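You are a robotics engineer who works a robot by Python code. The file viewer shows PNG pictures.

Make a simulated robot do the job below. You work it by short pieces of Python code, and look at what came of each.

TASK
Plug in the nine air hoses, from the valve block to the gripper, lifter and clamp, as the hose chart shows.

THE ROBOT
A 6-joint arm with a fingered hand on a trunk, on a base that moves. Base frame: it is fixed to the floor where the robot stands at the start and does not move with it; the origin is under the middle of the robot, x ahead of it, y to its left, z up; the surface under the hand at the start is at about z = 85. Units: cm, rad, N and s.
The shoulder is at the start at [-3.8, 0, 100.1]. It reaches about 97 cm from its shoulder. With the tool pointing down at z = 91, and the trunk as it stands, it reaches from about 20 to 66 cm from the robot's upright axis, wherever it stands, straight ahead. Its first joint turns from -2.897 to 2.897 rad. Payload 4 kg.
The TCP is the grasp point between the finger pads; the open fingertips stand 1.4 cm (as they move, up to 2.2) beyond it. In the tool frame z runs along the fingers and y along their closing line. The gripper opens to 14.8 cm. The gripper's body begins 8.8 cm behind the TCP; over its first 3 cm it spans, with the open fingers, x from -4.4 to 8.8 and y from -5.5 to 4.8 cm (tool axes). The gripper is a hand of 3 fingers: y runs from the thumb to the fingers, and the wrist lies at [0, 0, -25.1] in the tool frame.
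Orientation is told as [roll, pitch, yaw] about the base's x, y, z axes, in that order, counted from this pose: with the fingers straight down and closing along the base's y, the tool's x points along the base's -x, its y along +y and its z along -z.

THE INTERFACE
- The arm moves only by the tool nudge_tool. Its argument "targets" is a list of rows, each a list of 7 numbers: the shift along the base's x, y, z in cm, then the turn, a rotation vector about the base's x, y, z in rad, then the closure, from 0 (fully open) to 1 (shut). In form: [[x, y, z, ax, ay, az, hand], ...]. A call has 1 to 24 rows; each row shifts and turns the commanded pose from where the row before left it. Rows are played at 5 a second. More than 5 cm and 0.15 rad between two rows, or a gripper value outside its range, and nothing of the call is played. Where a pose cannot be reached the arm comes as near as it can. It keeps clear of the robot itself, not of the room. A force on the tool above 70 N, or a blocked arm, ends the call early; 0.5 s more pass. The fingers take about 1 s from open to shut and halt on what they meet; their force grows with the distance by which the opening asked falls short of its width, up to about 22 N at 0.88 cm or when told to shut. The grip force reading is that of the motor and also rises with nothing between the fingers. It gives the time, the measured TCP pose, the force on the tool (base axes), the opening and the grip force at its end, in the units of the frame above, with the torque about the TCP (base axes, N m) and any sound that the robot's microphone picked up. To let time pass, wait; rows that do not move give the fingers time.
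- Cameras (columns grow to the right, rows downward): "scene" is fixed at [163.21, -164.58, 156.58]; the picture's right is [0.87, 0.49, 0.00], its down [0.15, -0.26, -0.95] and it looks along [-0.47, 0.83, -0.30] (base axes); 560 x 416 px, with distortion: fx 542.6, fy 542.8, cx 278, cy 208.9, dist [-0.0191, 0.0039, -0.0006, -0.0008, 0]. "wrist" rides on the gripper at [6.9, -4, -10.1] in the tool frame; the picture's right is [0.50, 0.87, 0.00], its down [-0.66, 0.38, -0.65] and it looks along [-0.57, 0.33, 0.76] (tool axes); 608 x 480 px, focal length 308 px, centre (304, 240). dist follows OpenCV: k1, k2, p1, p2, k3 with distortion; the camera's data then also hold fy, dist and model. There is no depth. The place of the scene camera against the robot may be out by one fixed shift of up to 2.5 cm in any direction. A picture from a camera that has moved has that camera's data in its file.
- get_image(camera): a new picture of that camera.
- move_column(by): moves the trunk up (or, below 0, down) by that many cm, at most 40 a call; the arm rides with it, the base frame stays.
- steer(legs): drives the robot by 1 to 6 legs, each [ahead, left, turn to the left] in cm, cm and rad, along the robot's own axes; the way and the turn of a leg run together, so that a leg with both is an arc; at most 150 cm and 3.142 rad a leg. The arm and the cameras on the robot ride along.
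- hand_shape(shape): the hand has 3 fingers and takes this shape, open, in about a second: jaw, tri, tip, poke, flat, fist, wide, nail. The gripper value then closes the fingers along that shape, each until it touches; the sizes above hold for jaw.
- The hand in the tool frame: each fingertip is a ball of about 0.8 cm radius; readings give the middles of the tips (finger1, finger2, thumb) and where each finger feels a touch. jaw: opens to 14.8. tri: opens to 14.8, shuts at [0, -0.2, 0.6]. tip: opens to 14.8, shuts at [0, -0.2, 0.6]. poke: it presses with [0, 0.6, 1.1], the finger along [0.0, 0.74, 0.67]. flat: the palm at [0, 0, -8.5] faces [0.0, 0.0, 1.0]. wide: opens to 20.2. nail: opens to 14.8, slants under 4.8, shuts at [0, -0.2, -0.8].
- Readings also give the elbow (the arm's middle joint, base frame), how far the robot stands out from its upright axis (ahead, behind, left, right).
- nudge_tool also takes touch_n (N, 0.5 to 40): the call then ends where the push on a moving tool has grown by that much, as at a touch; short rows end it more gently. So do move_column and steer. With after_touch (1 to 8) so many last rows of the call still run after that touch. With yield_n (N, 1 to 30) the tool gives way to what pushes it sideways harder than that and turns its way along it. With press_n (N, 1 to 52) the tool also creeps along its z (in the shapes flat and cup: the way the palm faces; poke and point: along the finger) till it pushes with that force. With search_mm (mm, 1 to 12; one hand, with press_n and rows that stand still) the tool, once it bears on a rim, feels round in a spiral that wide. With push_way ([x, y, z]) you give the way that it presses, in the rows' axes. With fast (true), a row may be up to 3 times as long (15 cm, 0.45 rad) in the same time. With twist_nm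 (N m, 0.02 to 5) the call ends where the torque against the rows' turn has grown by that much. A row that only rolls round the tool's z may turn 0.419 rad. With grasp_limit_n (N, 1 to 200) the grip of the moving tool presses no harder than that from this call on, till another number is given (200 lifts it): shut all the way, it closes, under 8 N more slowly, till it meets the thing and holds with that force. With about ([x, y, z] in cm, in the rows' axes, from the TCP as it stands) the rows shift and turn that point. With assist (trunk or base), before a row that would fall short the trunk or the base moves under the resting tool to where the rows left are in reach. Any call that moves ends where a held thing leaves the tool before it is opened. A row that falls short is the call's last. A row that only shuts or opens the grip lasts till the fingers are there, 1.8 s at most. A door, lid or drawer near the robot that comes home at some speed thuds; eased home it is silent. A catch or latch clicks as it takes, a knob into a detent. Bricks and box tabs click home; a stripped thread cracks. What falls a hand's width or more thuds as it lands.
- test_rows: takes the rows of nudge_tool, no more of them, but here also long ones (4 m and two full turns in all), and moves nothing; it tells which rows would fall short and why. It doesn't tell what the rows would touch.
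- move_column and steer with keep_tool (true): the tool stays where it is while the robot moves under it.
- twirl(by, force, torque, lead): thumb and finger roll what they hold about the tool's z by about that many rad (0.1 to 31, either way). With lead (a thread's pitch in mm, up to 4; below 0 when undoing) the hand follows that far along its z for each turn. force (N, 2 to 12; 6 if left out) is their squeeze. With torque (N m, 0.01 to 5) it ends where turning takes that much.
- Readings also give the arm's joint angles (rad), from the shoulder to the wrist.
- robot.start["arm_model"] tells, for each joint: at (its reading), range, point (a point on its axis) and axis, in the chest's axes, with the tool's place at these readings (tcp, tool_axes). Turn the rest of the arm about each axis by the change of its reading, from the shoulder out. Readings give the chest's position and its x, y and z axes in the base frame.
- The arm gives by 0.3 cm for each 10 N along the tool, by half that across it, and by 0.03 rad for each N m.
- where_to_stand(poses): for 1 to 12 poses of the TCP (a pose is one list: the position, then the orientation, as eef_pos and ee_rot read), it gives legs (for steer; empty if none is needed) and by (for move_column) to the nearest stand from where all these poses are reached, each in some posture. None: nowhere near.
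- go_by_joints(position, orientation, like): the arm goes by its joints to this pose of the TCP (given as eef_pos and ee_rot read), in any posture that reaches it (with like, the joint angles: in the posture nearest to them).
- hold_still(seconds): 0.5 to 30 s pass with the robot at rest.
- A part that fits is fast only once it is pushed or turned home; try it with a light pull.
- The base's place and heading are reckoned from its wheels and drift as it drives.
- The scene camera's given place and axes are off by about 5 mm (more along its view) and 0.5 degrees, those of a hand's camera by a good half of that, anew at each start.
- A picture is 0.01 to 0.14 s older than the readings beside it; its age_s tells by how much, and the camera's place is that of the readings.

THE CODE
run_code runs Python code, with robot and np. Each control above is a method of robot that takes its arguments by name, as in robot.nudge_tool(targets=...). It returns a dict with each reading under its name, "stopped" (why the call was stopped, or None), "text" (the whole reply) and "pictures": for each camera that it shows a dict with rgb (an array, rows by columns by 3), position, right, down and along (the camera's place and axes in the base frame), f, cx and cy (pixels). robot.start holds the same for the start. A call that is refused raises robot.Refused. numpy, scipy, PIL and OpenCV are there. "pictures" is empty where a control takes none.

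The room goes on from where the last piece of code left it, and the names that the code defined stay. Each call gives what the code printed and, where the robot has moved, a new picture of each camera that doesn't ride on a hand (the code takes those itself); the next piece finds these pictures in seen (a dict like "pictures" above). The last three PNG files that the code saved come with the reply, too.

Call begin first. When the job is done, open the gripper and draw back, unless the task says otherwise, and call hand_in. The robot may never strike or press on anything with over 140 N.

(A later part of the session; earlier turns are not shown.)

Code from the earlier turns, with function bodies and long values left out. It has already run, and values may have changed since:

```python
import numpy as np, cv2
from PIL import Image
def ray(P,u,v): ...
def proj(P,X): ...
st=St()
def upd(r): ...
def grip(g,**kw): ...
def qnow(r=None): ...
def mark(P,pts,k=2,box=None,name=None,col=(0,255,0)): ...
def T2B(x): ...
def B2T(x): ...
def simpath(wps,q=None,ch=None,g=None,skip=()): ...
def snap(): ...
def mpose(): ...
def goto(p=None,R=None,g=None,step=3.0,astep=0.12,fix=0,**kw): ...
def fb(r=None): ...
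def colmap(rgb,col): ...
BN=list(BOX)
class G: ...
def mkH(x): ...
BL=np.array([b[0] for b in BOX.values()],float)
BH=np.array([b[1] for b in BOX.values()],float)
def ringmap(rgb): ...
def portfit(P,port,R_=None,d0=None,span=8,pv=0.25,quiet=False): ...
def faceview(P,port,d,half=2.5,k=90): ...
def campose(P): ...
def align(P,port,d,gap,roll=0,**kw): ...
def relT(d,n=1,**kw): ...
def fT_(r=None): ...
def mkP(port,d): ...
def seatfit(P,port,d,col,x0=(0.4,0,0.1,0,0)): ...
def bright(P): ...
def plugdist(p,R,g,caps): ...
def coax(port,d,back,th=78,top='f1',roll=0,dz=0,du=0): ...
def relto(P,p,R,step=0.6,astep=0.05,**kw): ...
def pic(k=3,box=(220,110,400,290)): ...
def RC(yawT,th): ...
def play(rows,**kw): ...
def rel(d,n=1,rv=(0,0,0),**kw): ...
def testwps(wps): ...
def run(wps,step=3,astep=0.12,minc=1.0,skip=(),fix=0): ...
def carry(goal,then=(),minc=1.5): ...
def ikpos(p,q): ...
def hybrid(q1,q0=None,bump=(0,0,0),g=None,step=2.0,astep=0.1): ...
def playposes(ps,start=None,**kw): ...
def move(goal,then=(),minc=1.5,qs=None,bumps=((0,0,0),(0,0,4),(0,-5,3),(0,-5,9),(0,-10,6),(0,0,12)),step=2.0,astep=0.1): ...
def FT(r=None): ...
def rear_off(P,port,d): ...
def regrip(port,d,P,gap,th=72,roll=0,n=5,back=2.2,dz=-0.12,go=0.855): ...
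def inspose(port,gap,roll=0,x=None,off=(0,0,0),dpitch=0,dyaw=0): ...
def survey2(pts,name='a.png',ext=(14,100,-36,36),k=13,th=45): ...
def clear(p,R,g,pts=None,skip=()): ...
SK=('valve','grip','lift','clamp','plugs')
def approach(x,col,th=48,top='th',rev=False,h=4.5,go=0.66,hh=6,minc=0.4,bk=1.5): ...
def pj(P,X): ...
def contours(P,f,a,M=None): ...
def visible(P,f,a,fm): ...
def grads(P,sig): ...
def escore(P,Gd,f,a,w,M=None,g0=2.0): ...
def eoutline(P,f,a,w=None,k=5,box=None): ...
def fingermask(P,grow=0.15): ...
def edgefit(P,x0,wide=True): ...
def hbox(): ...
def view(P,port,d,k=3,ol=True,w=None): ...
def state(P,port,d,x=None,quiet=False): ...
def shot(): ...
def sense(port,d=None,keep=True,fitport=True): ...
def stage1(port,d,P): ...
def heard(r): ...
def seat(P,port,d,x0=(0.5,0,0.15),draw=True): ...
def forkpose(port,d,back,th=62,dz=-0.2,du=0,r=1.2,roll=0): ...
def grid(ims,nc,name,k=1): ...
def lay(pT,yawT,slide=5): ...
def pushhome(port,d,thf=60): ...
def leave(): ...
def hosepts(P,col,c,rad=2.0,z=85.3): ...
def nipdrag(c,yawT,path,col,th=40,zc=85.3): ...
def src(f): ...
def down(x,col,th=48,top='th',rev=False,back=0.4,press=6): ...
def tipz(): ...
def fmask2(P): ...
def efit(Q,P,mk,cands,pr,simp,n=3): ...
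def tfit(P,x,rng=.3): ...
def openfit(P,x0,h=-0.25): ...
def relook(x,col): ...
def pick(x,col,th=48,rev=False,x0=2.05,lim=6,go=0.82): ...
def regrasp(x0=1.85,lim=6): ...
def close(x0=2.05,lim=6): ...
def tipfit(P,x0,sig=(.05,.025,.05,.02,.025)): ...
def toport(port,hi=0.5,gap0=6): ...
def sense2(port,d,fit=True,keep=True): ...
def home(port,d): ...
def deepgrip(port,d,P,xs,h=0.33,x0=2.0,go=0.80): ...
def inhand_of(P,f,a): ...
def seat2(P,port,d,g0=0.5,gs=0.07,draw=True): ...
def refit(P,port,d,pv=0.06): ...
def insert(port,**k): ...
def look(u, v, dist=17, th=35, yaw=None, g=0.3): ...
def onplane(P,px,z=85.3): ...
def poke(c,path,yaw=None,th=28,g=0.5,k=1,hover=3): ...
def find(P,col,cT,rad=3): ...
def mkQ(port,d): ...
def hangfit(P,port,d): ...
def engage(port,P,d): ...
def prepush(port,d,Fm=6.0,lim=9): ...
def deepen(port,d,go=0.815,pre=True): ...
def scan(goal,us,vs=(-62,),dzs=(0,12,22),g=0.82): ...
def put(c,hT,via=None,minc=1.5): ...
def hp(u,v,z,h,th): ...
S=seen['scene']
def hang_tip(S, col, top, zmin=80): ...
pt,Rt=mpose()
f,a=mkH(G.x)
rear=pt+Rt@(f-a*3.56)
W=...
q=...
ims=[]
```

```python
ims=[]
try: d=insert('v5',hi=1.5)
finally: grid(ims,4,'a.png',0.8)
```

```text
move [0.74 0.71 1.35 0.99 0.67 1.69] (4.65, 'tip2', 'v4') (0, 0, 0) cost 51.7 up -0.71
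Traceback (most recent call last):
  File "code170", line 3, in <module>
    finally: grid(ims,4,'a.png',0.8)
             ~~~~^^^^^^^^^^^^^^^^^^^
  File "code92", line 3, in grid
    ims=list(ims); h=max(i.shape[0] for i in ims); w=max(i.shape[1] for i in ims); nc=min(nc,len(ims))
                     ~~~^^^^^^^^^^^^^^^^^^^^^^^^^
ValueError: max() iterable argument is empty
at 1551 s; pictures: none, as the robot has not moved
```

```python
print(SK)
for gp in (0,0.5,1.0):
    print(gp,simpath([inspose('v5',6,off=(0,0,1.5)),inspose('v5',gp)],skip=SK+('table',)))
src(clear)
```

```text
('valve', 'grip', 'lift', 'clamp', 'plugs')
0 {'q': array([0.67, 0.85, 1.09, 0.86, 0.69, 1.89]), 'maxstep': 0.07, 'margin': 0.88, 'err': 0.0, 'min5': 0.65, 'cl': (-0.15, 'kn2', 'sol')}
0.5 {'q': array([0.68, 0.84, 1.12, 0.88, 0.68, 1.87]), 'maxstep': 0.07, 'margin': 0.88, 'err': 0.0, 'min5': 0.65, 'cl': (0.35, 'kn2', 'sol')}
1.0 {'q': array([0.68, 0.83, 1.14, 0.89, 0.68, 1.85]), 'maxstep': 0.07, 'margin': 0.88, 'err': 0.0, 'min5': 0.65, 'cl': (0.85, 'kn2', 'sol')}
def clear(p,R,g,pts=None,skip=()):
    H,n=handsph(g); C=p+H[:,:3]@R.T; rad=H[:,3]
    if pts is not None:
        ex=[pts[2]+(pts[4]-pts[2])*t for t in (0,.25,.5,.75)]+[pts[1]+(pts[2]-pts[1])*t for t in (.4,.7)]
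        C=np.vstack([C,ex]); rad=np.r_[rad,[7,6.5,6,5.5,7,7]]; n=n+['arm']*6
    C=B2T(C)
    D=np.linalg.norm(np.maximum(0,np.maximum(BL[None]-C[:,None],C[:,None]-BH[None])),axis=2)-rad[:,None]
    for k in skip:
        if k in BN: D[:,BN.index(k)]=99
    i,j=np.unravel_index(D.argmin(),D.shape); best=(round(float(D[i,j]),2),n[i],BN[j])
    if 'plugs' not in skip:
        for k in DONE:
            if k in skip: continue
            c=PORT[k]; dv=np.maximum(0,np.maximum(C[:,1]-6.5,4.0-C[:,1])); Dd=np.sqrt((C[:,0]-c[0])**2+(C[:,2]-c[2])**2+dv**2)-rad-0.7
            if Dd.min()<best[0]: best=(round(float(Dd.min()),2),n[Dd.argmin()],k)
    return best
at 1551 s; pictures: none, as the robot has not moved
```

```python
def reset(c,hT,col):
    pit=np.degrees(G.x[4]); w=hp(c[0],c[1],85.85,hT,48-pit*0.6)
    run([(w[0]+[0,0,1.2],w[1])],step=1.5,astep=0.08,minc=0.2,skip=('table',))
    r=rel([0,0,-1.8],6,touch_n=1.5); print('down',(mpose()[0]-w[0]).round(2))
    st.g=0.8; rel([0,0,0.1],1); rel([0,0,0],2); rel([0,0,3.5],3); grip(0.66)
    x=find(snap(),col,c); x,e=approach(x,col,hh=1); pick(x,col)
ims=[]
try: reset((83.8,-6),90,'r')
finally: grid(ims,4,'a.png')
```

```text
down [0.13 0.01 0.2 ]
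T [83.94 -5.6 ] yawT 64.1 e 1.313
move [0.68 0.48 1.89 2.25 0.32 0.79] (3.48, 'tip0', 'table') (0, 0, 0) cost 2.4 up -0.67
T [83.88 -5.64] yawT 64.6 e 0.014
T [83.92 -5.68] yawT 65.3 e 1.583
  hover fit [-0.07 -0.13 -0.01] 1.62
  touch at [0.12 0.06 0.13] [[1.58, 1.44, 1.39], None, None]
  open fit [ 1.9  -0.05 -0.25 -0.01  0.01] 1.5
  closed 2.3 4.0 [-0.3 -0.4  2.1] [-0.09 -0.12 -0.3 ]
r [1.534 1.43  1.42 ] z [0.4  0.47 0.42] w 2.1 gf 4.7 F [-0.1, -0.7, -0.5] touch [[0.68, 0.68, 0.49], [-0.7, 0.63, 0.4], None] [] None
   inhand [ 2.125 -0.045  0.077 -0.013  0.007] 134
at 1583 s; pictures: scene, a.png
```

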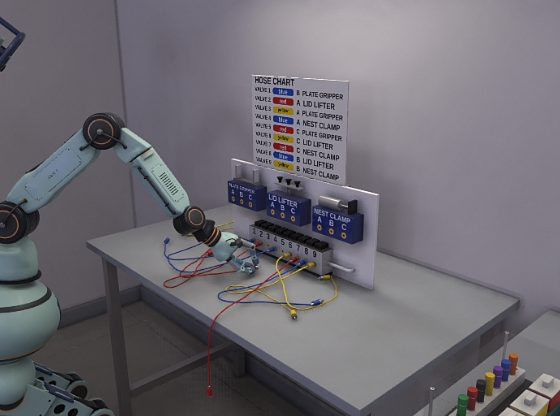

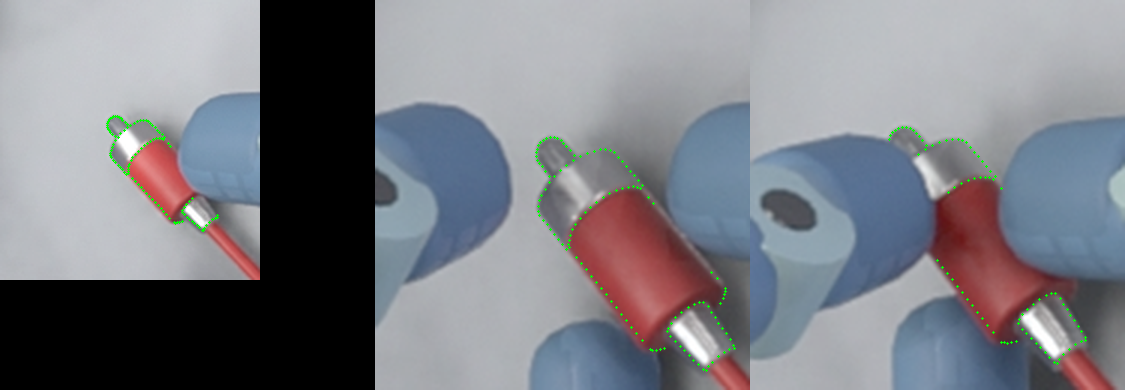

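```python
ims=[]; rel([0,0,3.5],2)
try: d=insert('v5',hi=1.5)
finally:
    if ims: grid(ims,4,'a.png',0.8)
```

```text
move [0.76 0.7  1.47 1.4  0.65 1.29] (4.28, 'tip0', 'table') (0, 0, 0) cost 2.2 up -0.65
r [1.534 1.43  1.42 ] z [0.4  0.47 0.42] w 2.1 gf 5.3 F [-0.5, 0.2, 0.0] touch [[0.68, 0.58, 0.55], [-0.78, 0.56, 0.37], None] [] None
   inhand [ 2.146 -0.023  0.052 -0.034  0.047] 103
   port v5 d [0.207 0.116 0.119] R 0.95 {'v5': 36} rms 0.006
   gap 2.83 tip -0.20 -0.06 rear -0.20 -0.05 yaw -0.0 pitch -0.2 | d [0.21 0.12 0.12] x [ 2.15 -0.02  0.04 -0.04  0.04] s 106 F [ 0.4 -0.6 -0.4]
   gap 1.99 tip -0.02 0.01 rear 0.00 0.00 yaw 0.4 pitch 0.2 | d [0.21 0.16 0.21] x [ 2.16 -0.02  0.04 -0.03  0.05] s 106 F [-0.2 -0.5 -0.5]
   gap 1.30 tip 0.02 0.05 rear 0.05 0.04 yaw 0.5 pitch 0.1 | d [0.28 0.11 0.13] x [ 2.16 -0.02  0.04 -0.03  0.05] s 106 F [ 0.3 -0.4 -0.7]
   gap 0.84 tip -0.06 0.07 rear -0.04 0.07 yaw 0.4 pitch 0.0 | d [0.25 0.17 0.15] x [ 2.16 -0.02  0.04 -0.03  0.05] s 106 F [0.3 0.  0.2]
   gap 0.78 tip -0.09 0.00 rear -0.07 -0.00 yaw 0.4 pitch 0.0 | d [0.17 0.17 0.15] x [ 2.16 -0.02  0.04 -0.03  0.05] s 106 F [ 0.2 -3.2  0.5]
   not in; again
   gap 1.43 tip -0.07 -0.13 rear -0.11 -0.04 yaw -0.6 pitch -1.5 | d [0.23 0.09 0.19] x [ 2.26 -0.05 -0.   -0.05  0.02] s 88 F [-0.4 -0.4  0.1]
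   gap 1.40 tip 0.09 -0.06 rear 0.05 -0.04 yaw -0.6 pitch -0.3 | d [0.28 0.14 0.15] x [ 2.26 -0.05 -0.   -0.05  0.02] s 88 F [ 0.1 -0.2 -0.9]
   gap 0.85 tip 0.03 -0.12 rear -0.01 -0.11 yaw -0.7 pitch -0.2 | d [0.26 0.18 0.13] x [ 2.26 -0.05 -0.   -0.05  0.02] s 88 F [-0.3 -0.9  0.3]
   gap 0.72 tip 0.06 -0.10 rear 0.03 -0.09 yaw -0.5 pitch -0.3 | d [0.21 0.17 0.18] x [ 2.26 -0.05 -0.   -0.05  0.02] s 88 F [-1.1 -3.4  0.1]
   prepush [[-0.7, -3.0, -0.0], [-0.3, -4.2, 0.2], [-1.1, -7.4, 0.8]]
   gap 0.57 tip 0.05 0.12 rear 0.09 -0.07 yaw 0.7 pitch 3.5 | d [0.21 0.17 0.18] x [ 2.2  -0.04 -0.   -0.02  0.09] s 70 F [-1.1 -7.4  0.8]
   seat v5: gap 0.55 yaw 1.9 pitch 1.6 off -0.04 -0.01 score 112/98 inhand [ 2.48 -0.12  0.06 -0.    0.05]
   seat v5: gap 0.57 yaw 2.6 pitch 0.5 off -0.05 0.01 score 114/96 inhand [ 2.36  0.02  0.33  0.02 -0.  ]
r [1.35  1.564 1.33 ] z [0.58 0.52 0.6 ] w 1.22 gf 6.8 F [0.2, -0.8, 2.1] touch [[0.68, 0.69, 0.51], [-0.82, 0.79, 0.45], [0.02, -0.95, 1.02]] [] None
   gap 0.54 tip -0.12 -0.04 rear 0.09 -0.12 yaw 3.8 pitch 1.4 | d [0.26 0.15 0.22] x [2.31 0.02 0.24 0.04 0.01] s 77 F [0.  0.1 1.1]
   gap 0.51 tip -0.11 0.01 rear -0.06 0.02 yaw 0.7 pitch -0.1 | d [0.25 0.15 0.18] x [2.28 0.02 0.22 0.05 0.  ] s 82 F [-0.2 -2.3  1.1]
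   push [[1, -5, 3], [0, -7, 2], [0, -9, 2], [1, -11, 2], [0, -13, 1], [1, -13, 1], ['heard: snap']] [0.09 0.71 0.18] None
   pull [-3.4, -0.7, 2.5, 5.6]
   seat v5: gap 0.14 yaw 2.0 pitch -3.9 off -0.03 0.01 score 104/88
['v1', 'v2', 'v4', 'v5', 'v6', 'v7', 'v8', 'v9']
at 1635 s; pictures: scene, a.png
```

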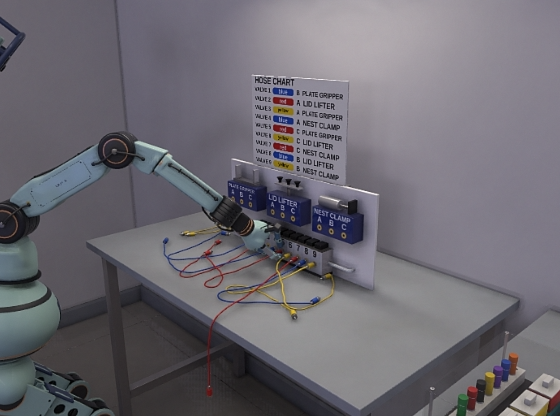

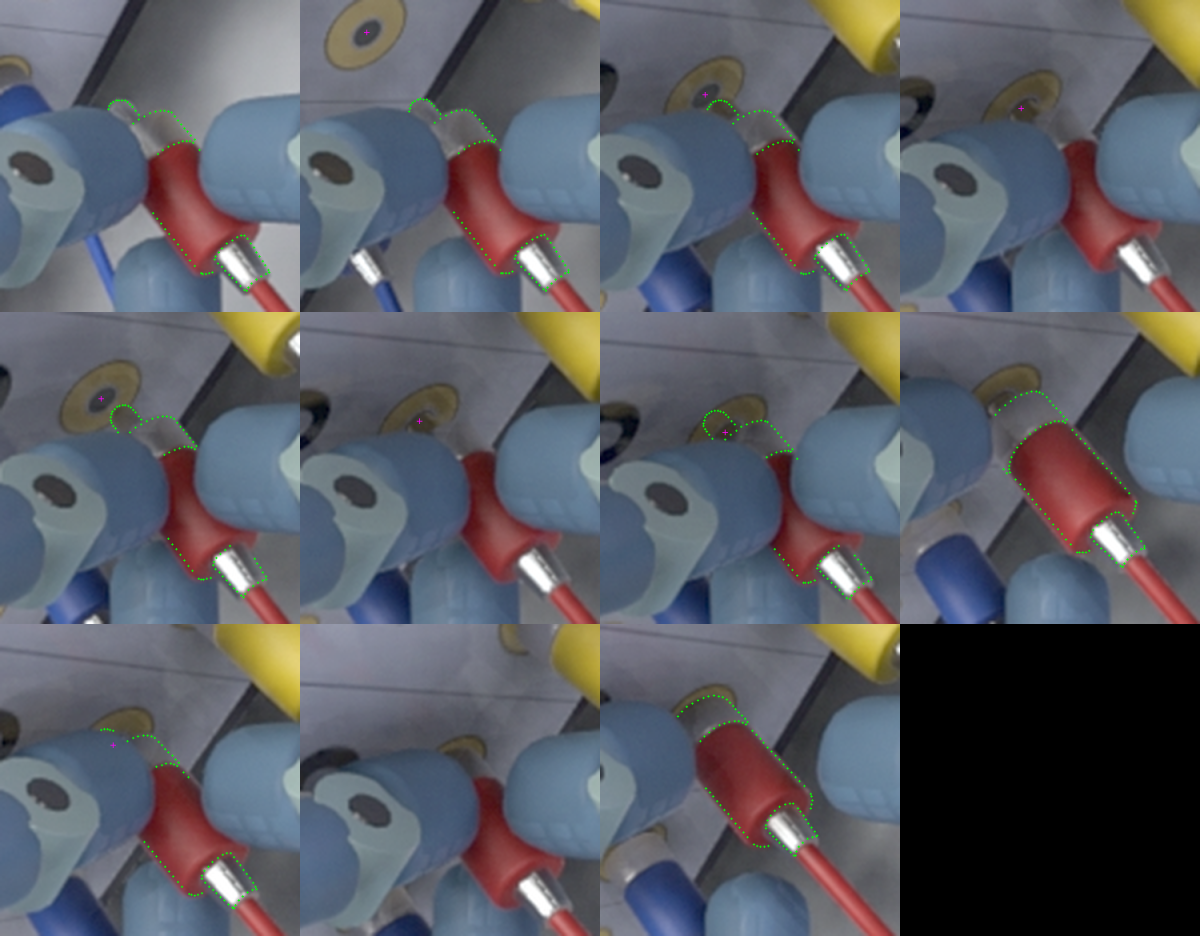

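```python
leave(); relT([0,-5,8],3)
Ps=survey2([(72,-13,107),(55,-12,107),(38,-6,106),(36,10,106)],ext=(14,96,-36,36),k=13)
```

```text
move [ 0.53 -0.02  2.09  0.38  0.15  1.79] (11.58, 'tip2', 'lift') (0, 0, 0) cost 2.9 up -0.71
move [ 0.2  -0.16  2.24  0.16  0.11  1.96] (12.14, 'tip2', 'grip') (0, 0, 0) cost 1.0 up -0.71
move [-0.14 -0.02  2.09 -0.18  0.11  2.25] (11.58, 'tip0', 'grip') (0, 0, 0) cost 1.2 up -0.71
move [-0.14  0.37  1.51 -0.06  0.31  2.14] (7.7, 'j0', 'panel') (0, 0, 0) cost 1.3 up -0.71
b T [ 42.51 -11.66] yawT 136.1 e 0.033
b T [50.57  8.9 ] yawT 27.6 e 0.149
r T [56.42  1.3 ] yawT 107.5 e 0.02
at 1647 s; pictures: scene, a.png
```

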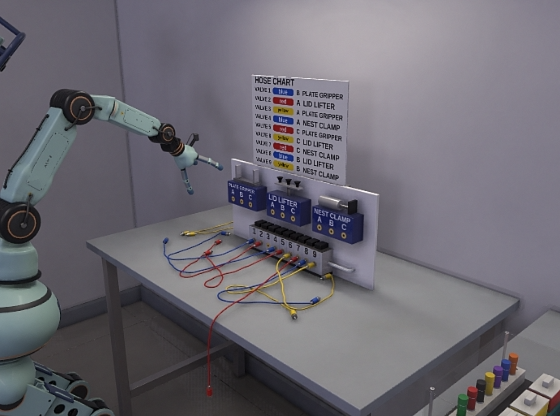

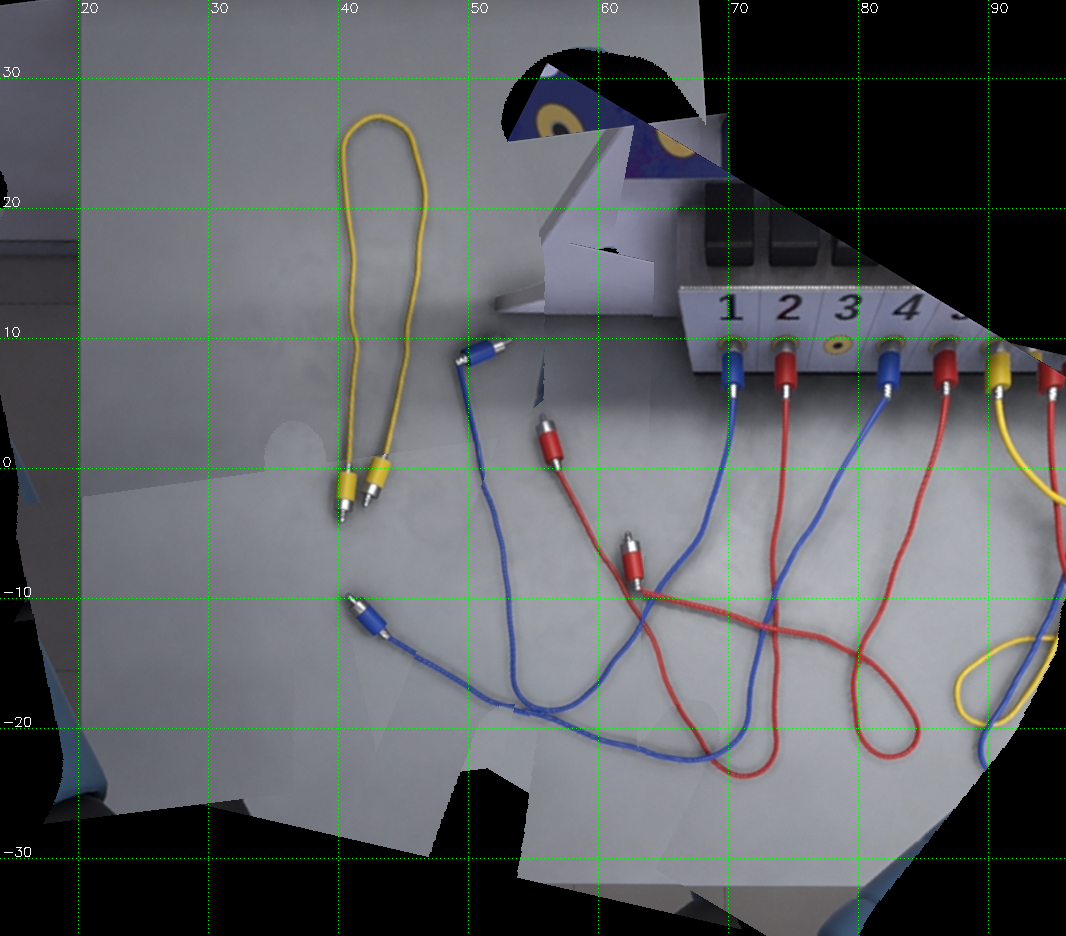

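```python
def tow(pts,g=0.5,k=1,lift=0.12,step=1.0):
    # pts: (u,v,yaw,th)
    grip(g); t=np.mean([np.array(rel([0,0,0],1)['fingertips'][k]) for i in range(2)],0)
    def pp(q,z): R=RC(q[2],q[3]); return T2B([q[0],q[1],z])-R@t,R
    move(pp(pts[0],92),then=[pp(pts[0],86.5)],step=3,astep=0.13)
    sp=simpath([pp(q,86.0) for q in pts],skip=('table',)); print(sp); assert sp['err']<0.3 and sp['margin']>0.03 and sp['cl'][0]>1 and sp['maxstep']<0.7
    run([pp(pts[0],87.0)],minc=0.1,fix=1,skip=('table',))
    P=snap(); ims.append(mark(P,[T2B([pts[0][0],pts[0][1],85.3])],1,(100,60,540,460)))
    r=rel([0,0,-1.8],6,touch_n=1.5); dz=(mpose()[0]-pp(pts[0],85.8)[0]); print('touch',dz.round(2),r['force'],r.get('touch'))
    assert dz[2]<0.45,'on something'
    z=85.8+dz[2]+lift
    for q in pts[1:]:
        r=goto(*pp(q,z),step=step,astep=0.06); print(FT().round(1),r['stopped'],(mpose()[0]-pp(q,z)[0]).round(2)); assert not r['stopped']
        ims.append(mark(snap(),[],1,(100,60,540,460)))
    dl=np.array(pts[-1][:2],float)-pts[-2][:2]; dl/=np.linalg.norm(dl); relT([-0.6*dl[0],-0.6*dl[1],0.3],1); rel([0,0,6],3)
ims=[]
try: tow([(43.2,24,90,42),(38,26,92,42),(30,22,98,40),(26.5,12,102,30),(26.5,-2,105,20),(28,-22,112,14)])
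finally: grid(ims,3,'a.png')
```

```text
Traceback (most recent call last):
  File "code175", line 18, in <module>
    finally: grid(ims,3,'a.png')
             ~~~~^^^^^^^^^^^^^^^
  File "code92", line 3, in grid
    ims=list(ims); h=max(i.shape[0] for i in ims); w=max(i.shape[1] for i in ims); nc=min(nc,len(ims))
                     ~~~^^^^^^^^^^^^^^^^^^^^^^^^^
ValueError: max() iterable argument is empty
at 1649 s; pictures: scene
```

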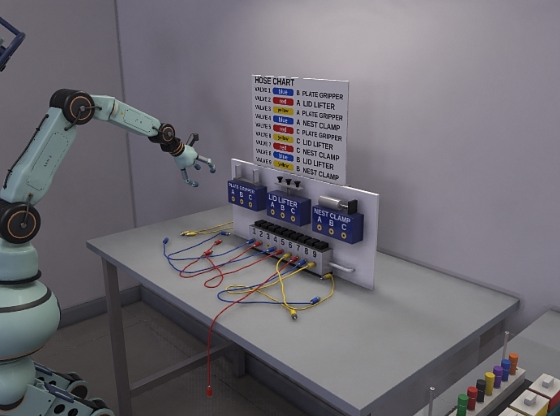

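```python
_grid=grid
def grid(ims,nc,name,k=1):
    if len(ims): _grid(ims,nc,name,k)
t=np.array(st.r['fingertips'][1]); print(t,dict(zip(BN,np.c_[BL,BH].round(1).tolist())))
for q in [(43.2,24,90,42),(43.2,24,100,42),(43.2,24,75,42),(43.2,24,65,46),(42.8,22,75,42)]:
  for z in (92,86):
    R=RC(q[2],q[3]); print(q,z,end=' '); scan((T2B([q[0],q[1],z])-R@t,R),(44.85,),vs=(-58.8,),dzs=(0,),g=0.5)
```

```text
[-3.85  2.22  0.58] {'panel': [51.6, 11.7, 85.0, 118.0, 13.6, 114.7], 'chart': [63.2, 11.4, 114.0, 105.8, 13.6, 145.5], 'grip': [56.3, 6.4, 99.0, 71.1, 12.0, 107.6], 'lift': [77.3, 6.4, 99.0, 92.1, 12.0, 107.6], 'clamp': [98.3, 6.4, 99.0, 113.1, 12.0, 107.6], 'gtop': [57.0, 7.0, 107.0, 69.0, 12.0, 114.0], 'ltop': [78.5, 7.0, 107.0, 90.0, 12.0, 113.5], 'ctop': [99.0, 7.0, 107.0, 112.0, 12.0, 112.0], 'valve': [67.3, 6.4, 85.0, 102.1, 12.0, 93.8], 'sol': [68.0, 7.0, 94.0, 101.0, 12.0, 96.0], 'pipe': [101.0, 7.5, 87.0, 112.0, 12.0, 91.0], 'table': [15.0, -32.5, 80.0, 152.0, 38.5, 85.0], 'wall': [-100.0, 38.4, 0.0, 300.0, 60.0, 250.0], 'post': [63.8, 13.0, 85.0, 69.0, 16.2, 145.0], 'post2': [100.0, 13.0, 85.0, 105.5, 16.2, 145.0]}
(43.2, 24, 90, 42) 92 44.85 -58.8 0 []
(43.2, 24, 90, 42) 86 44.85 -58.8 0 []
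(43.2, 24, 100, 42) 92 44.85 -58.8 0 []
(43.2, 24, 100, 42) 86 44.85 -58.8 0 []
(43.2, 24, 75, 42) 92 44.85 -58.8 0 []
(43.2, 24, 75, 42) 86 44.85 -58.8 0 []
(43.2, 24, 65, 46) 92 44.85 -58.8 0 []
(43.2, 24, 65, 46) 86 44.85 -58.8 0 []
(42.8, 22, 75, 42) 92 44.85 -58.8 0 [([-0.1, 1.06, 0.45, 2.79, -0.77, -0.54], 0.07, (6.48, 'palm', 'panel')), ([-0.1, 1.06, 0.45, -0.35, 0.77, 2.6], 0.4, (6.48, 'palm', 'panel'))]
(42.8, 22, 75, 42) 86 44.85 -58.8 0 [([-0.1, 1.11, 0.54, 2.74, -0.65, -0.47], 0.12, (6.48, 'palm', 'panel')), ([-0.1, 1.11, 0.54, -0.4, 0.65, 2.67], 0.33, (6.48, 'palm', 'panel'))]
at 1649 s; pictures: none, as the robot has not moved
```

```python
ims=[]
try: tow([(43.2,22.5,78,43),(38,24,80,43),(30,21,88,42),(26.5,12,95,32),(26.5,-2,100,22),(28,-22,108,16)],g=0.66)
finally: grid(ims,3,'a.png')
```

```text
move [-0.08  0.97  0.69 -0.35  0.61  2.58] (5.87, 'palm', 'panel') (0, 0, 0) cost 2.6 up -0.73
{'q': array([-0.43,  0.24,  2.19, -0.34,  0.29,  2.5 ]), 'maxstep': 0.09, 'margin': 0.35, 'err': 0.0, 'min5': 0.29, 'cl': (5.83, 'palm', 'panel')}
touch [-0.07 -0.17 -0.06] [0.2, 1.7, 2.0] [None, [-3.27, 1.83, 1.07], None]
[ 0.4 -0.4  0.4] None [-0.03  0.24 -0.02]
[-0.7  0.2  0.1] None [0.1  0.03 0.05]
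[ 0.2 -0.5  0.2] None [-0.04 -0.23 -0.03]
[ 0.5 -0.2  0.4] None [ 0.11  0.14 -0.03]
[-0.4  0.7 -0.2] None [-0.03  0.12  0.15]
at 1673 s; pictures: scene, a.png
```

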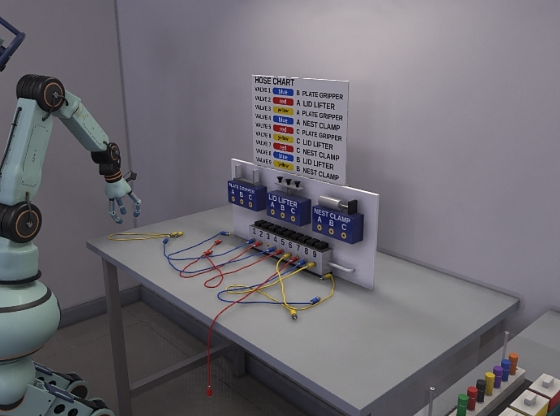

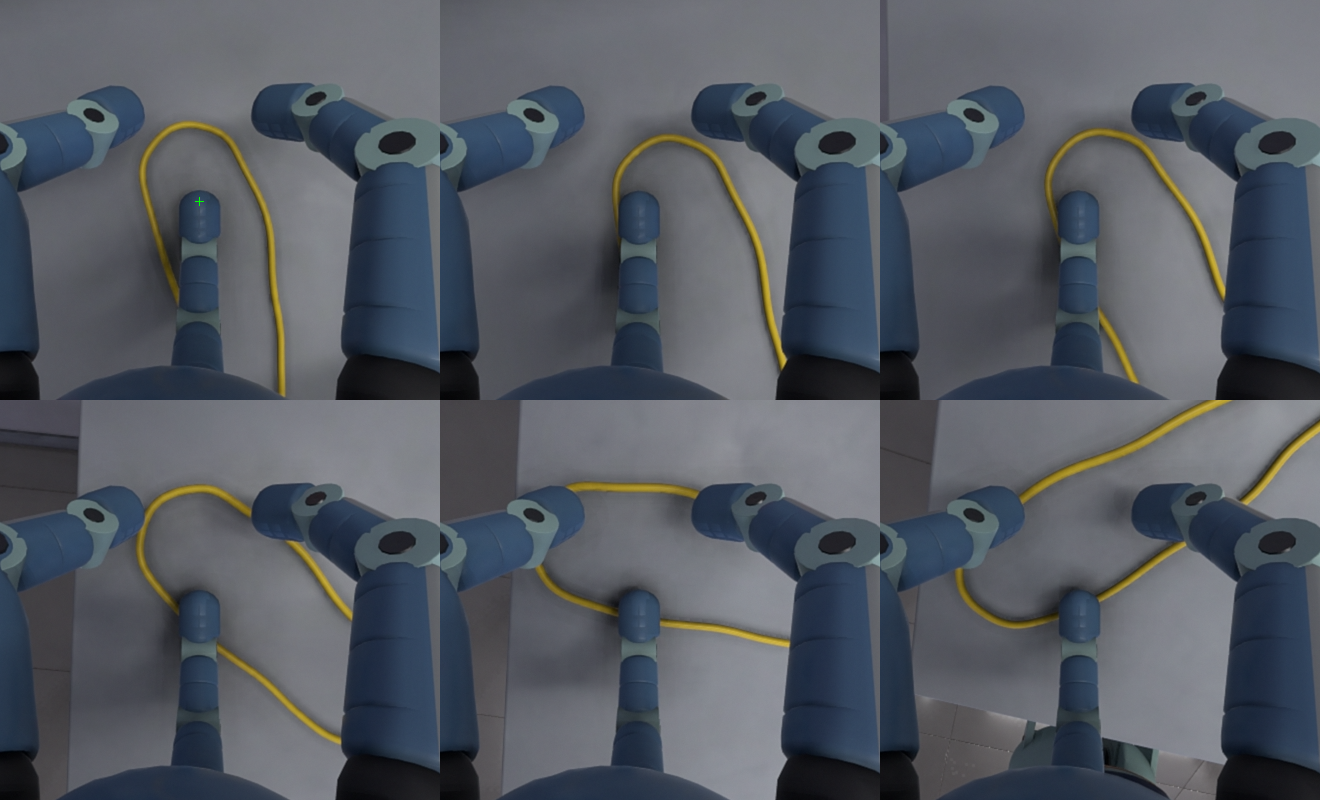

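```python
rel([0,0,8],3)
Ps=survey2([(36,-12,105)],ext=(14,66,-36,16),k=20)
```

```text
move [-0.2  -0.14  2.28 -0.48  0.05  2.56] (14.71, 'tip1', 'table') (0, 0, 0) cost 1.8 up -0.71
b T [ 42.39 -11.64] yawT 135.5 e 0.035
b T [50.42  8.9 ] yawT 24.5 e 0.147
at 1677 s; pictures: scene, a.png
```

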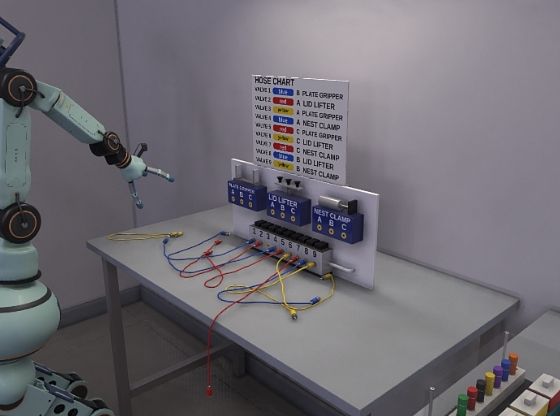

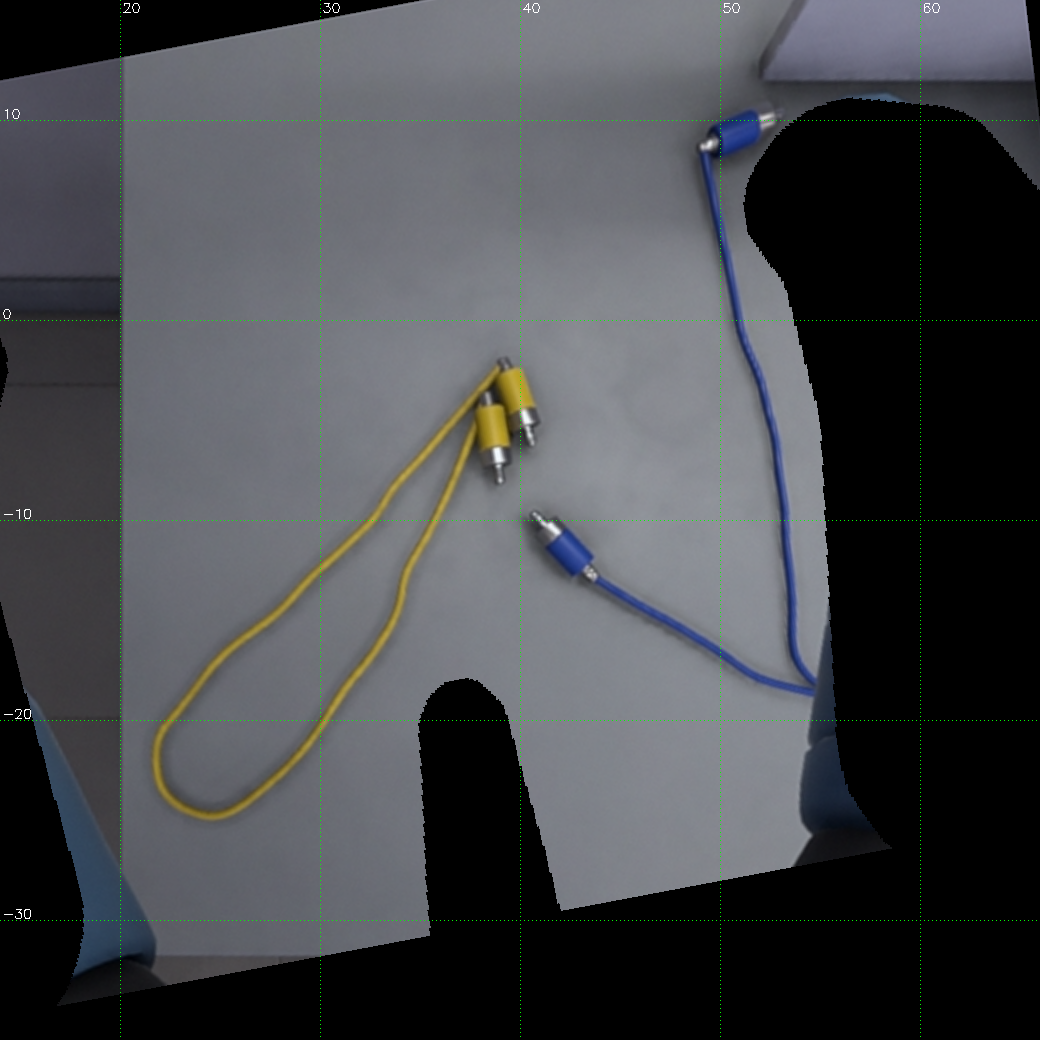

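```python
ims=[]
try: tow([(34.8,-9.2,100,24),(31,-5.5,100,24),(28,-3.5,100,24)],g=0.6)
finally: grid(ims,3,'b.png')
rel([0,0,8],3)
Ps=survey2([(34,-8,105)],ext=(14,66,-36,16),k=16)
```

```text
move [-0.21  0.26  1.9  -0.1   0.38  2.19] (6.3, 'tip1', 'table') (0, 0, 0) cost 1.7 up -0.76
{'q': array([-0.31,  0.52,  1.67, -0.26,  0.38,  2.43]), 'maxstep': 0.04, 'margin': 0.58, 'err': 0.0, 'min5': 0.24, 'cl': (19.0, 'kn0', 'panel')}
touch [-0.   -0.1  -0.07] [-0.3, 0.5, 0.9] [None, [-3.16, 1.88, 1.47], None]
[1.3 0.5 1. ] None [ 0.07  0.1  -0.04]
[-0.3  0.1  0. ] None [ 0.05 -0.16  0.01]
move [-0.22 -0.04  2.15 -0.36  0.08  2.43] (14.79, 'tip1', 'table') (0, 0, 0) cost 2.0 up -0.71
b T [ 42.45 -11.73] yawT 135.8 e 0.031
at 1693 s; pictures: scene, b.png, a.png
```

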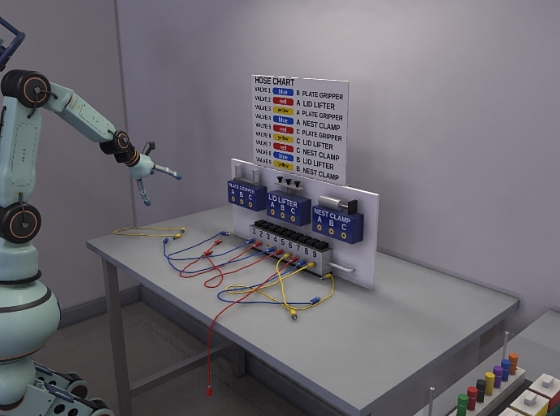

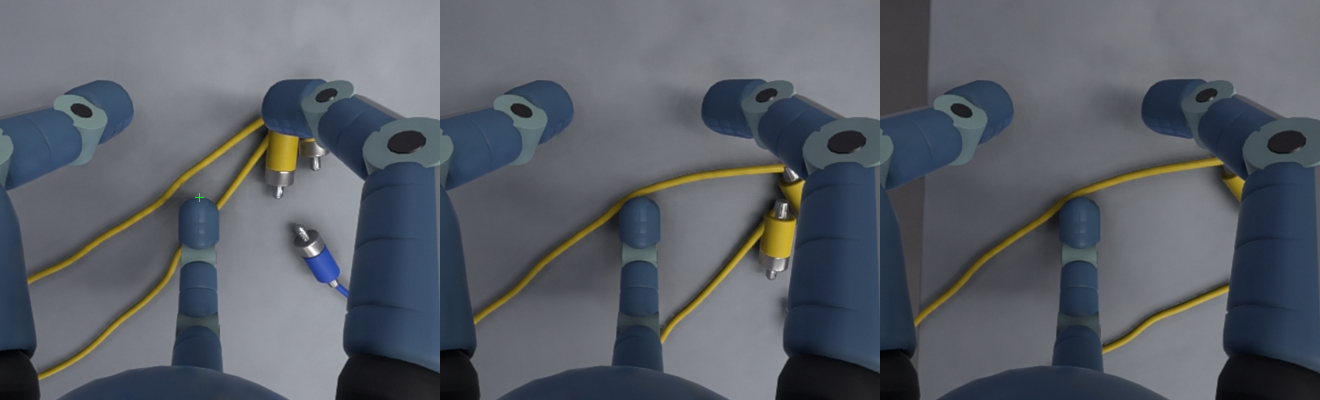

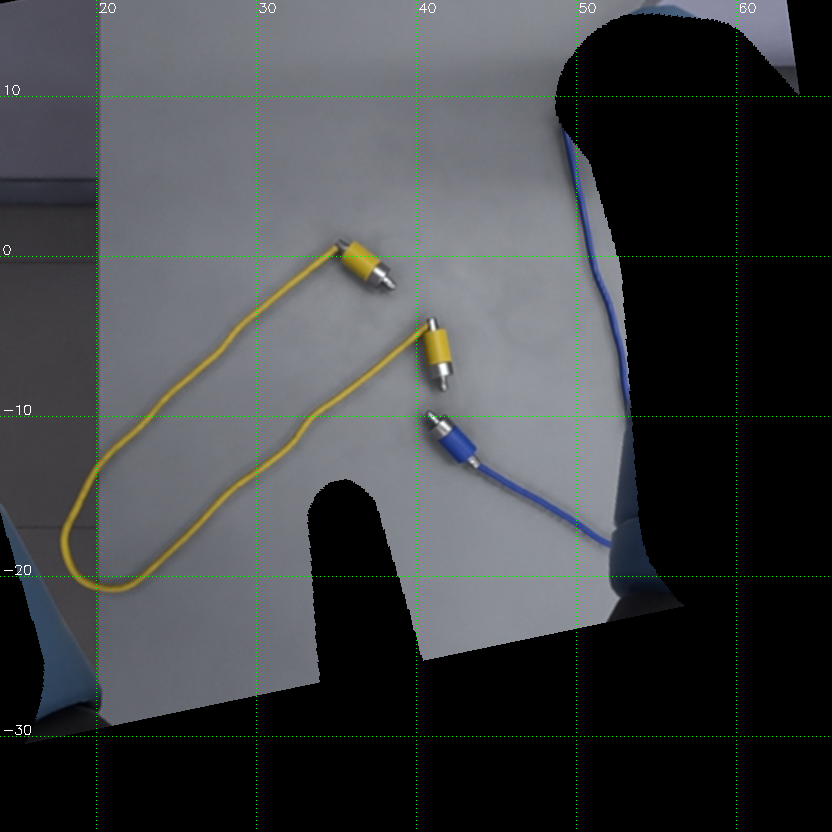

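```python
def swivel(J,a0,a1,yaw,th=22,r=3.1,g=0.6):
    s=np.sign(a1-a0); A=np.radians(np.linspace(a0-s*38,a1-s*28,max(3,int(abs(a1-a0)/25)+2)))
    tow([(J[0]+r*np.cos(a),J[1]+r*np.sin(a),yaw,th) for a in A],g=g,step=0.4)
ims=[]
try: swivel((35.1,0.9),-42,55,100); ims.append(mark(snap(),[],1,(100,60,540,460)))
finally: grid(ims,4,'a.png',0.8)
```

```text
move [-0.17  0.43  1.6  -0.04  0.56  2.09] (6.36, 'tip1', 'table') (0, 0, 0) cost 2.2 up -0.77
{'q': array([-0.12,  0.62,  1.45,  0.02,  0.52,  2.  ]), 'maxstep': 0.07, 'margin': 0.9, 'err': 0.0, 'min5': 0.42, 'cl': (9.32, 'kn0', 'panel')}
touch [ 0.06 -0.13 -0.1 ] [-0.6, 0.1, 0.9] [None, [-3.05, 2.06, 1.56], None]
[-0.4  0.1  0. ] None [ 0.02 -0.   -0.11]
[ 0.4 -0.6  0.1] None [-0.07  0.11  0.1 ]
[-0.2  1.  -0.1] None [-0.05 -0.03  0.02]
[ 0.4 -0.4  0.7] None [ 0.02  0.15 -0.03]
at 1707 s; pictures: scene, a.png
```

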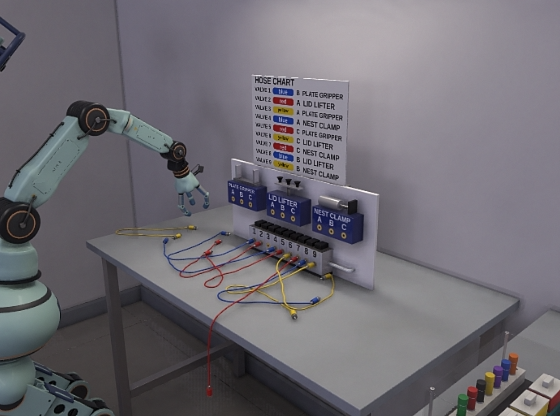

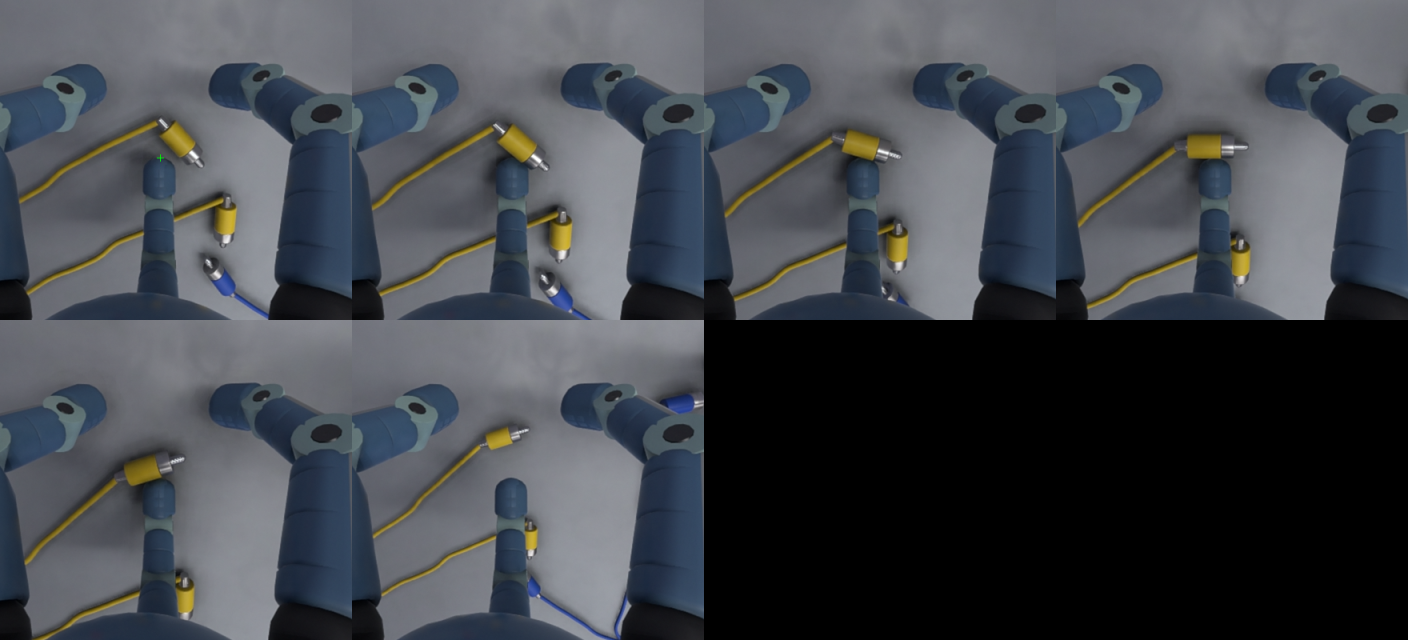

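```python
ims=[]
try:
    x=find(snap(),'y',(37.3,3),3); x,e=approach(x,'y'); pick(x,'y')
finally: grid(ims,4,'a.png')
```

```text
T [36.57  3.45] yawT 31.5 e 0.746
move [-0.54  0.66  1.37  2.11 -1.2   2.07] (6.49, 'tip1', 'table') (0, 0, 0) cost 4.6 up -0.61
T [36.59  3.41] yawT 33.9 e 0.045
T [36.59  3.41] yawT 31.2 e 1.2
  hover fit [-0.05  0.04 -0.03] 1.21
  touch at [0.13 0.12 0.14] [[2.1, 1.54, 1.22], [-1.77, 1.58, 1.23], None]
  open fit [ 1.82 -0.19 -0.24 -0.04  0.01] 1.24
  closed 1.65 3.9 [-0.4 -0.7  2.6] [-0.03 -0.07 -0.28]
r [1.414 1.486 1.22 ] z [0.45 0.5  0.47] w 1.54 gf 5.0 F [0.3, -0.1, 0.5] touch [[0.69, 0.45, 0.64], [-0.74, 0.44, 0.56], [0.08, -0.71, 0.9]] [] None
   inhand [ 2.225 -0.015  0.102 -0.009  0.004] 100
at 1728 s; pictures: scene, a.png
```

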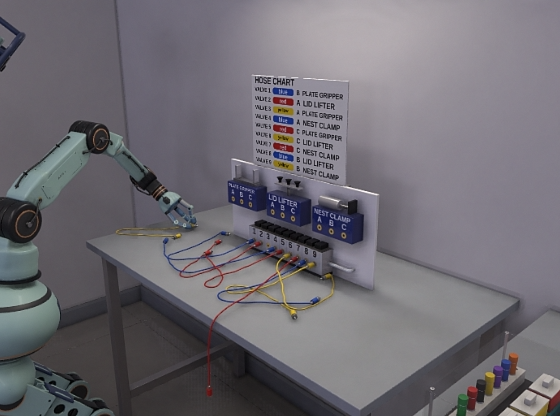

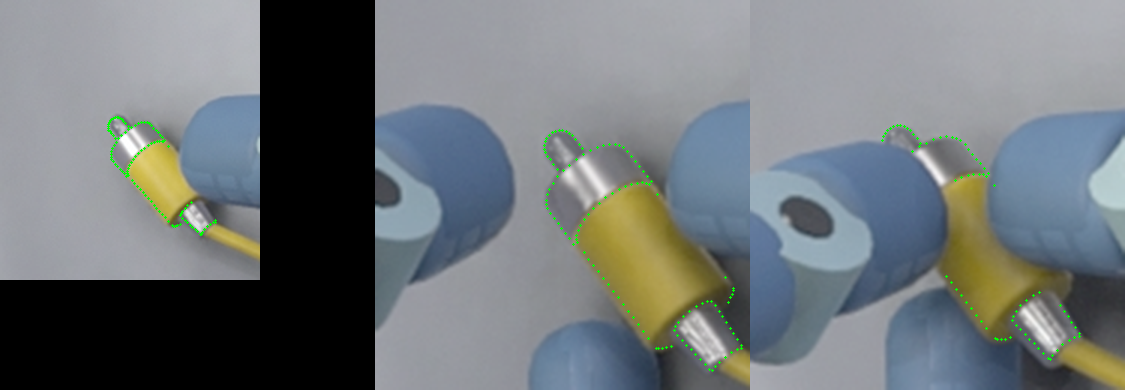

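```python
ims=[]
W1=[hp(36,2,96,40,50),hp(36,-2,118,50,62),hp(39,-3,136,58,72),hp(42,-1,148,62,80)]
W2=[hp(46,0.5,147.5,62,80)]
W3=[hp(46,0,144.5,62,78),hp(46.5,-6,142.5,60,75),hp(48,-13,134,50,66),hp(58,-19,122,32,56),hp(70,-18,110,25,50)]
q=qnow()
for w in W1+W2+W3:
    sp=simpath([w],q=q,g=0.9); q=sp['q']; print('  ',sp)
print(testwps(W1+W2+W3)[:60])
```

```text
{'q': array([-0.45,  0.56,  1.53,  1.97, -1.02,  2.03]), 'maxstep': 0.03, 'margin': 0.85, 'err': 0.0, 'min5': 1.02, 'cl': (2.18, 'tip0', 'table')}
   {'q': array([-0.56,  0.17,  1.64,  1.85, -1.14,  1.8 ]), 'maxstep': 0.03, 'margin': 0.67, 'err': 0.0, 'min5': 1.03, 'cl': (11.57, 'tip0', 'table')}
   {'q': array([-0.55, -0.04,  1.51,  1.81, -1.1 ,  1.47]), 'maxstep': 0.03, 'margin': 0.46, 'err': 0.0, 'min5': 1.1, 'cl': (20.05, 'tip2', 'panel')}
   {'q': array([-0.46, -0.04,  1.25,  1.85, -0.98,  1.2 ]), 'maxstep': 0.03, 'margin': 0.45, 'err': 0.0, 'min5': 0.98, 'cl': (23.22, 'tip0', 'chart')}
   {'q': array([-0.33, -0.04,  1.26,  1.91, -0.87,  1.17]), 'maxstep': 0.04, 'margin': 0.46, 'err': 0.0, 'min5': 0.87, 'cl': (19.04, 'tip0', 'chart')}
   {'q': array([-0.33, -0.07,  1.36,  1.9 , -0.85,  1.22]), 'maxstep': 0.03, 'margin': 0.43, 'err': 0.0, 'min5': 0.85, 'cl': (18.91, 'tip0', 'chart')}
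   {'q': array([-0.39, -0.21,  1.54,  1.89, -0.94,  1.28]), 'maxstep': 0.04, 'margin': 0.29, 'err': 0.0, 'min5': 0.87, 'cl': (19.91, 'tip0', 'chart')}
   {'q': array([-0.46, -0.3 ,  1.77,  1.92, -1.16,  1.45]), 'maxstep': 0.03, 'margin': 0.2, 'err': 0.0, 'min5': 0.97, 'cl': (23.25, 'tip2', 'chart')}
   {'q': array([-0.18, -0.32,  2.02,  2.06, -1.09,  1.62]), 'maxstep': 0.03, 'margin': 0.17, 'err': 0.0, 'min5': 1.09, 'cl': (25.2, 'tip1', 'gtop')}
   {'q': array([ 0.23, -0.11,  2.1 ,  2.04, -0.69,  1.7 ]), 'maxstep': 0.04, 'margin': 0.19, 'err': 0.0, 'min5': 0.69, 'cl': (21.58, 'kn1', 'grip')}
every row is in reach
fingertips at the last pose, as now be
at 1728 s; pictures: scene
```

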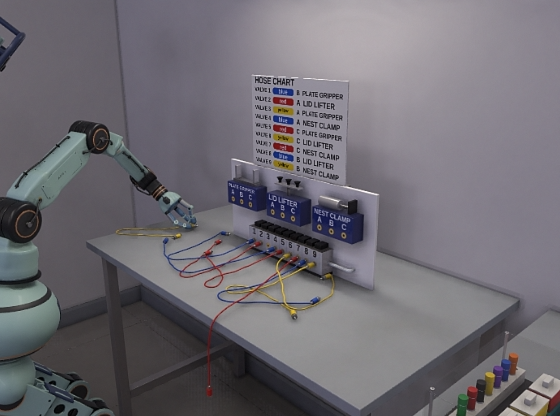

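```python
ims=[]
def scn(box=(100,30,330,330)): 
    S=robot.get_image(camera='scene')['pictures']['scene']; return S['rgb'][box[1]:box[3],box[0]:box[2]]
try:
    run(W1[:2],step=2.5,astep=0.1); shot(); assert G.x[2]>-0.15
    run(W1[2:],step=1.8,astep=0.1); run(W2,step=0.6); upd(robot.hold_still(seconds=1)); ims.append(scn())
    run(W3[:3],step=1.2); ims.append(scn()); run(W3[3:],step=2,astep=0.1); ims.append(scn())
    move(hp(77,-10,95,88,48),step=2.0,astep=0.1); fb(); shot()
finally: grid(ims,5,'a.png')
```

```text
inhand [ 2.183  0.015  0.143 -0.034 -0.003] 98
move [0.77 0.37 1.95 1.63 0.62 1.04] (9.41, 'tip0', 'table') (0, 0, 0) cost 3.5 up -0.65
STOP stopped in row 16: the held thing left the tool; the commanded pose is now the measured one
Traceback (most recent call last):
  File "code183", line 8, in <module>
    move(hp(77,-10,95,88,48),step=2.0,astep=0.1); fb(); shot()
    ~~~~^^^^^^^^^^^^^^^^^^^^^^^^^^^^^^^^^^^^^^^^
  File "code72", line 42, in move
    playposes(ps)
    ~~~~~~~~~^^^^
  File "code72", line 27, in playposes
    r=play(rows,**kw); assert not r['stopped'],r['stopped']; return r
                              ^^^^^^^^^^^^^^^^
AssertionError: stopped in row 16: the held thing left the tool; the commanded pose is now the measured one
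at 1760 s; pictures: scene, a.png
```

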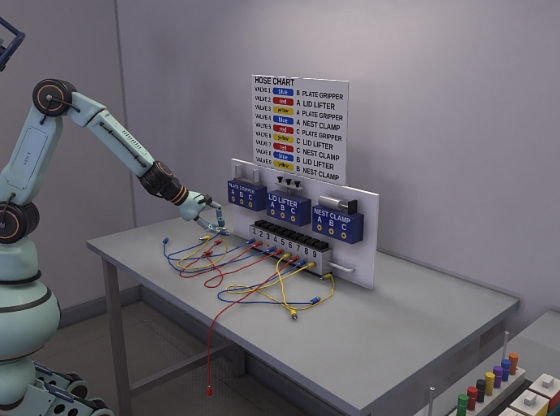

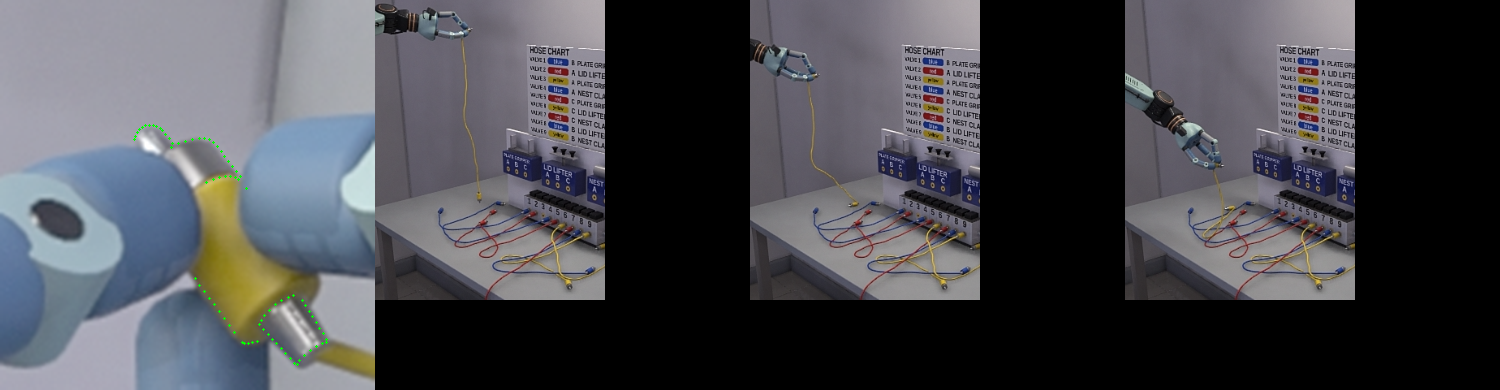

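```python
ims=[]; fb(); P=shot(); print(B2T(mpose()[0])); grid(ims,4,'a.png'); Image.fromarray(bright(P)['rgb']).save('b.png'); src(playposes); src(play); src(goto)
```

```text
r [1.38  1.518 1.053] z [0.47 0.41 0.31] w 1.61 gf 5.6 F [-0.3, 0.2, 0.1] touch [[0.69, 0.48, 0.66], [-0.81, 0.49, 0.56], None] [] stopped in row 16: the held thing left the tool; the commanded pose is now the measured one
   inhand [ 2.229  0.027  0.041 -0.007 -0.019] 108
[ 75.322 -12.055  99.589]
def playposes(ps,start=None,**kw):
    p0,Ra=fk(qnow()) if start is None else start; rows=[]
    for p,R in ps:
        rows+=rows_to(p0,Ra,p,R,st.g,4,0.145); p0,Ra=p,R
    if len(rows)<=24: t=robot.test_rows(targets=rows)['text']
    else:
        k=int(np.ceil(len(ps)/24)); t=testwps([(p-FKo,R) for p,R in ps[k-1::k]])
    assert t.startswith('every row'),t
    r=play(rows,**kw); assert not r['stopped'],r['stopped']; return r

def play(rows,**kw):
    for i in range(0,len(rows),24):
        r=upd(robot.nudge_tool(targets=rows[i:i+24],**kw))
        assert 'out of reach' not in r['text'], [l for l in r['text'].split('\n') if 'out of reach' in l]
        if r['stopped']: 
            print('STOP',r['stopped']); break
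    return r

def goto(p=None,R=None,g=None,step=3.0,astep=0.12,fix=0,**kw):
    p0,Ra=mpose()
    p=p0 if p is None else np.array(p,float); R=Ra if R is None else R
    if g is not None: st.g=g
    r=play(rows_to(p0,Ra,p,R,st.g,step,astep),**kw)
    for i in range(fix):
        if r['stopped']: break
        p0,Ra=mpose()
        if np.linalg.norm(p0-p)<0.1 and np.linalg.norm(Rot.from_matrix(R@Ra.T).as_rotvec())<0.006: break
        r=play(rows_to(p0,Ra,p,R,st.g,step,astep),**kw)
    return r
at 1760 s; pictures: a.png, b.png
```

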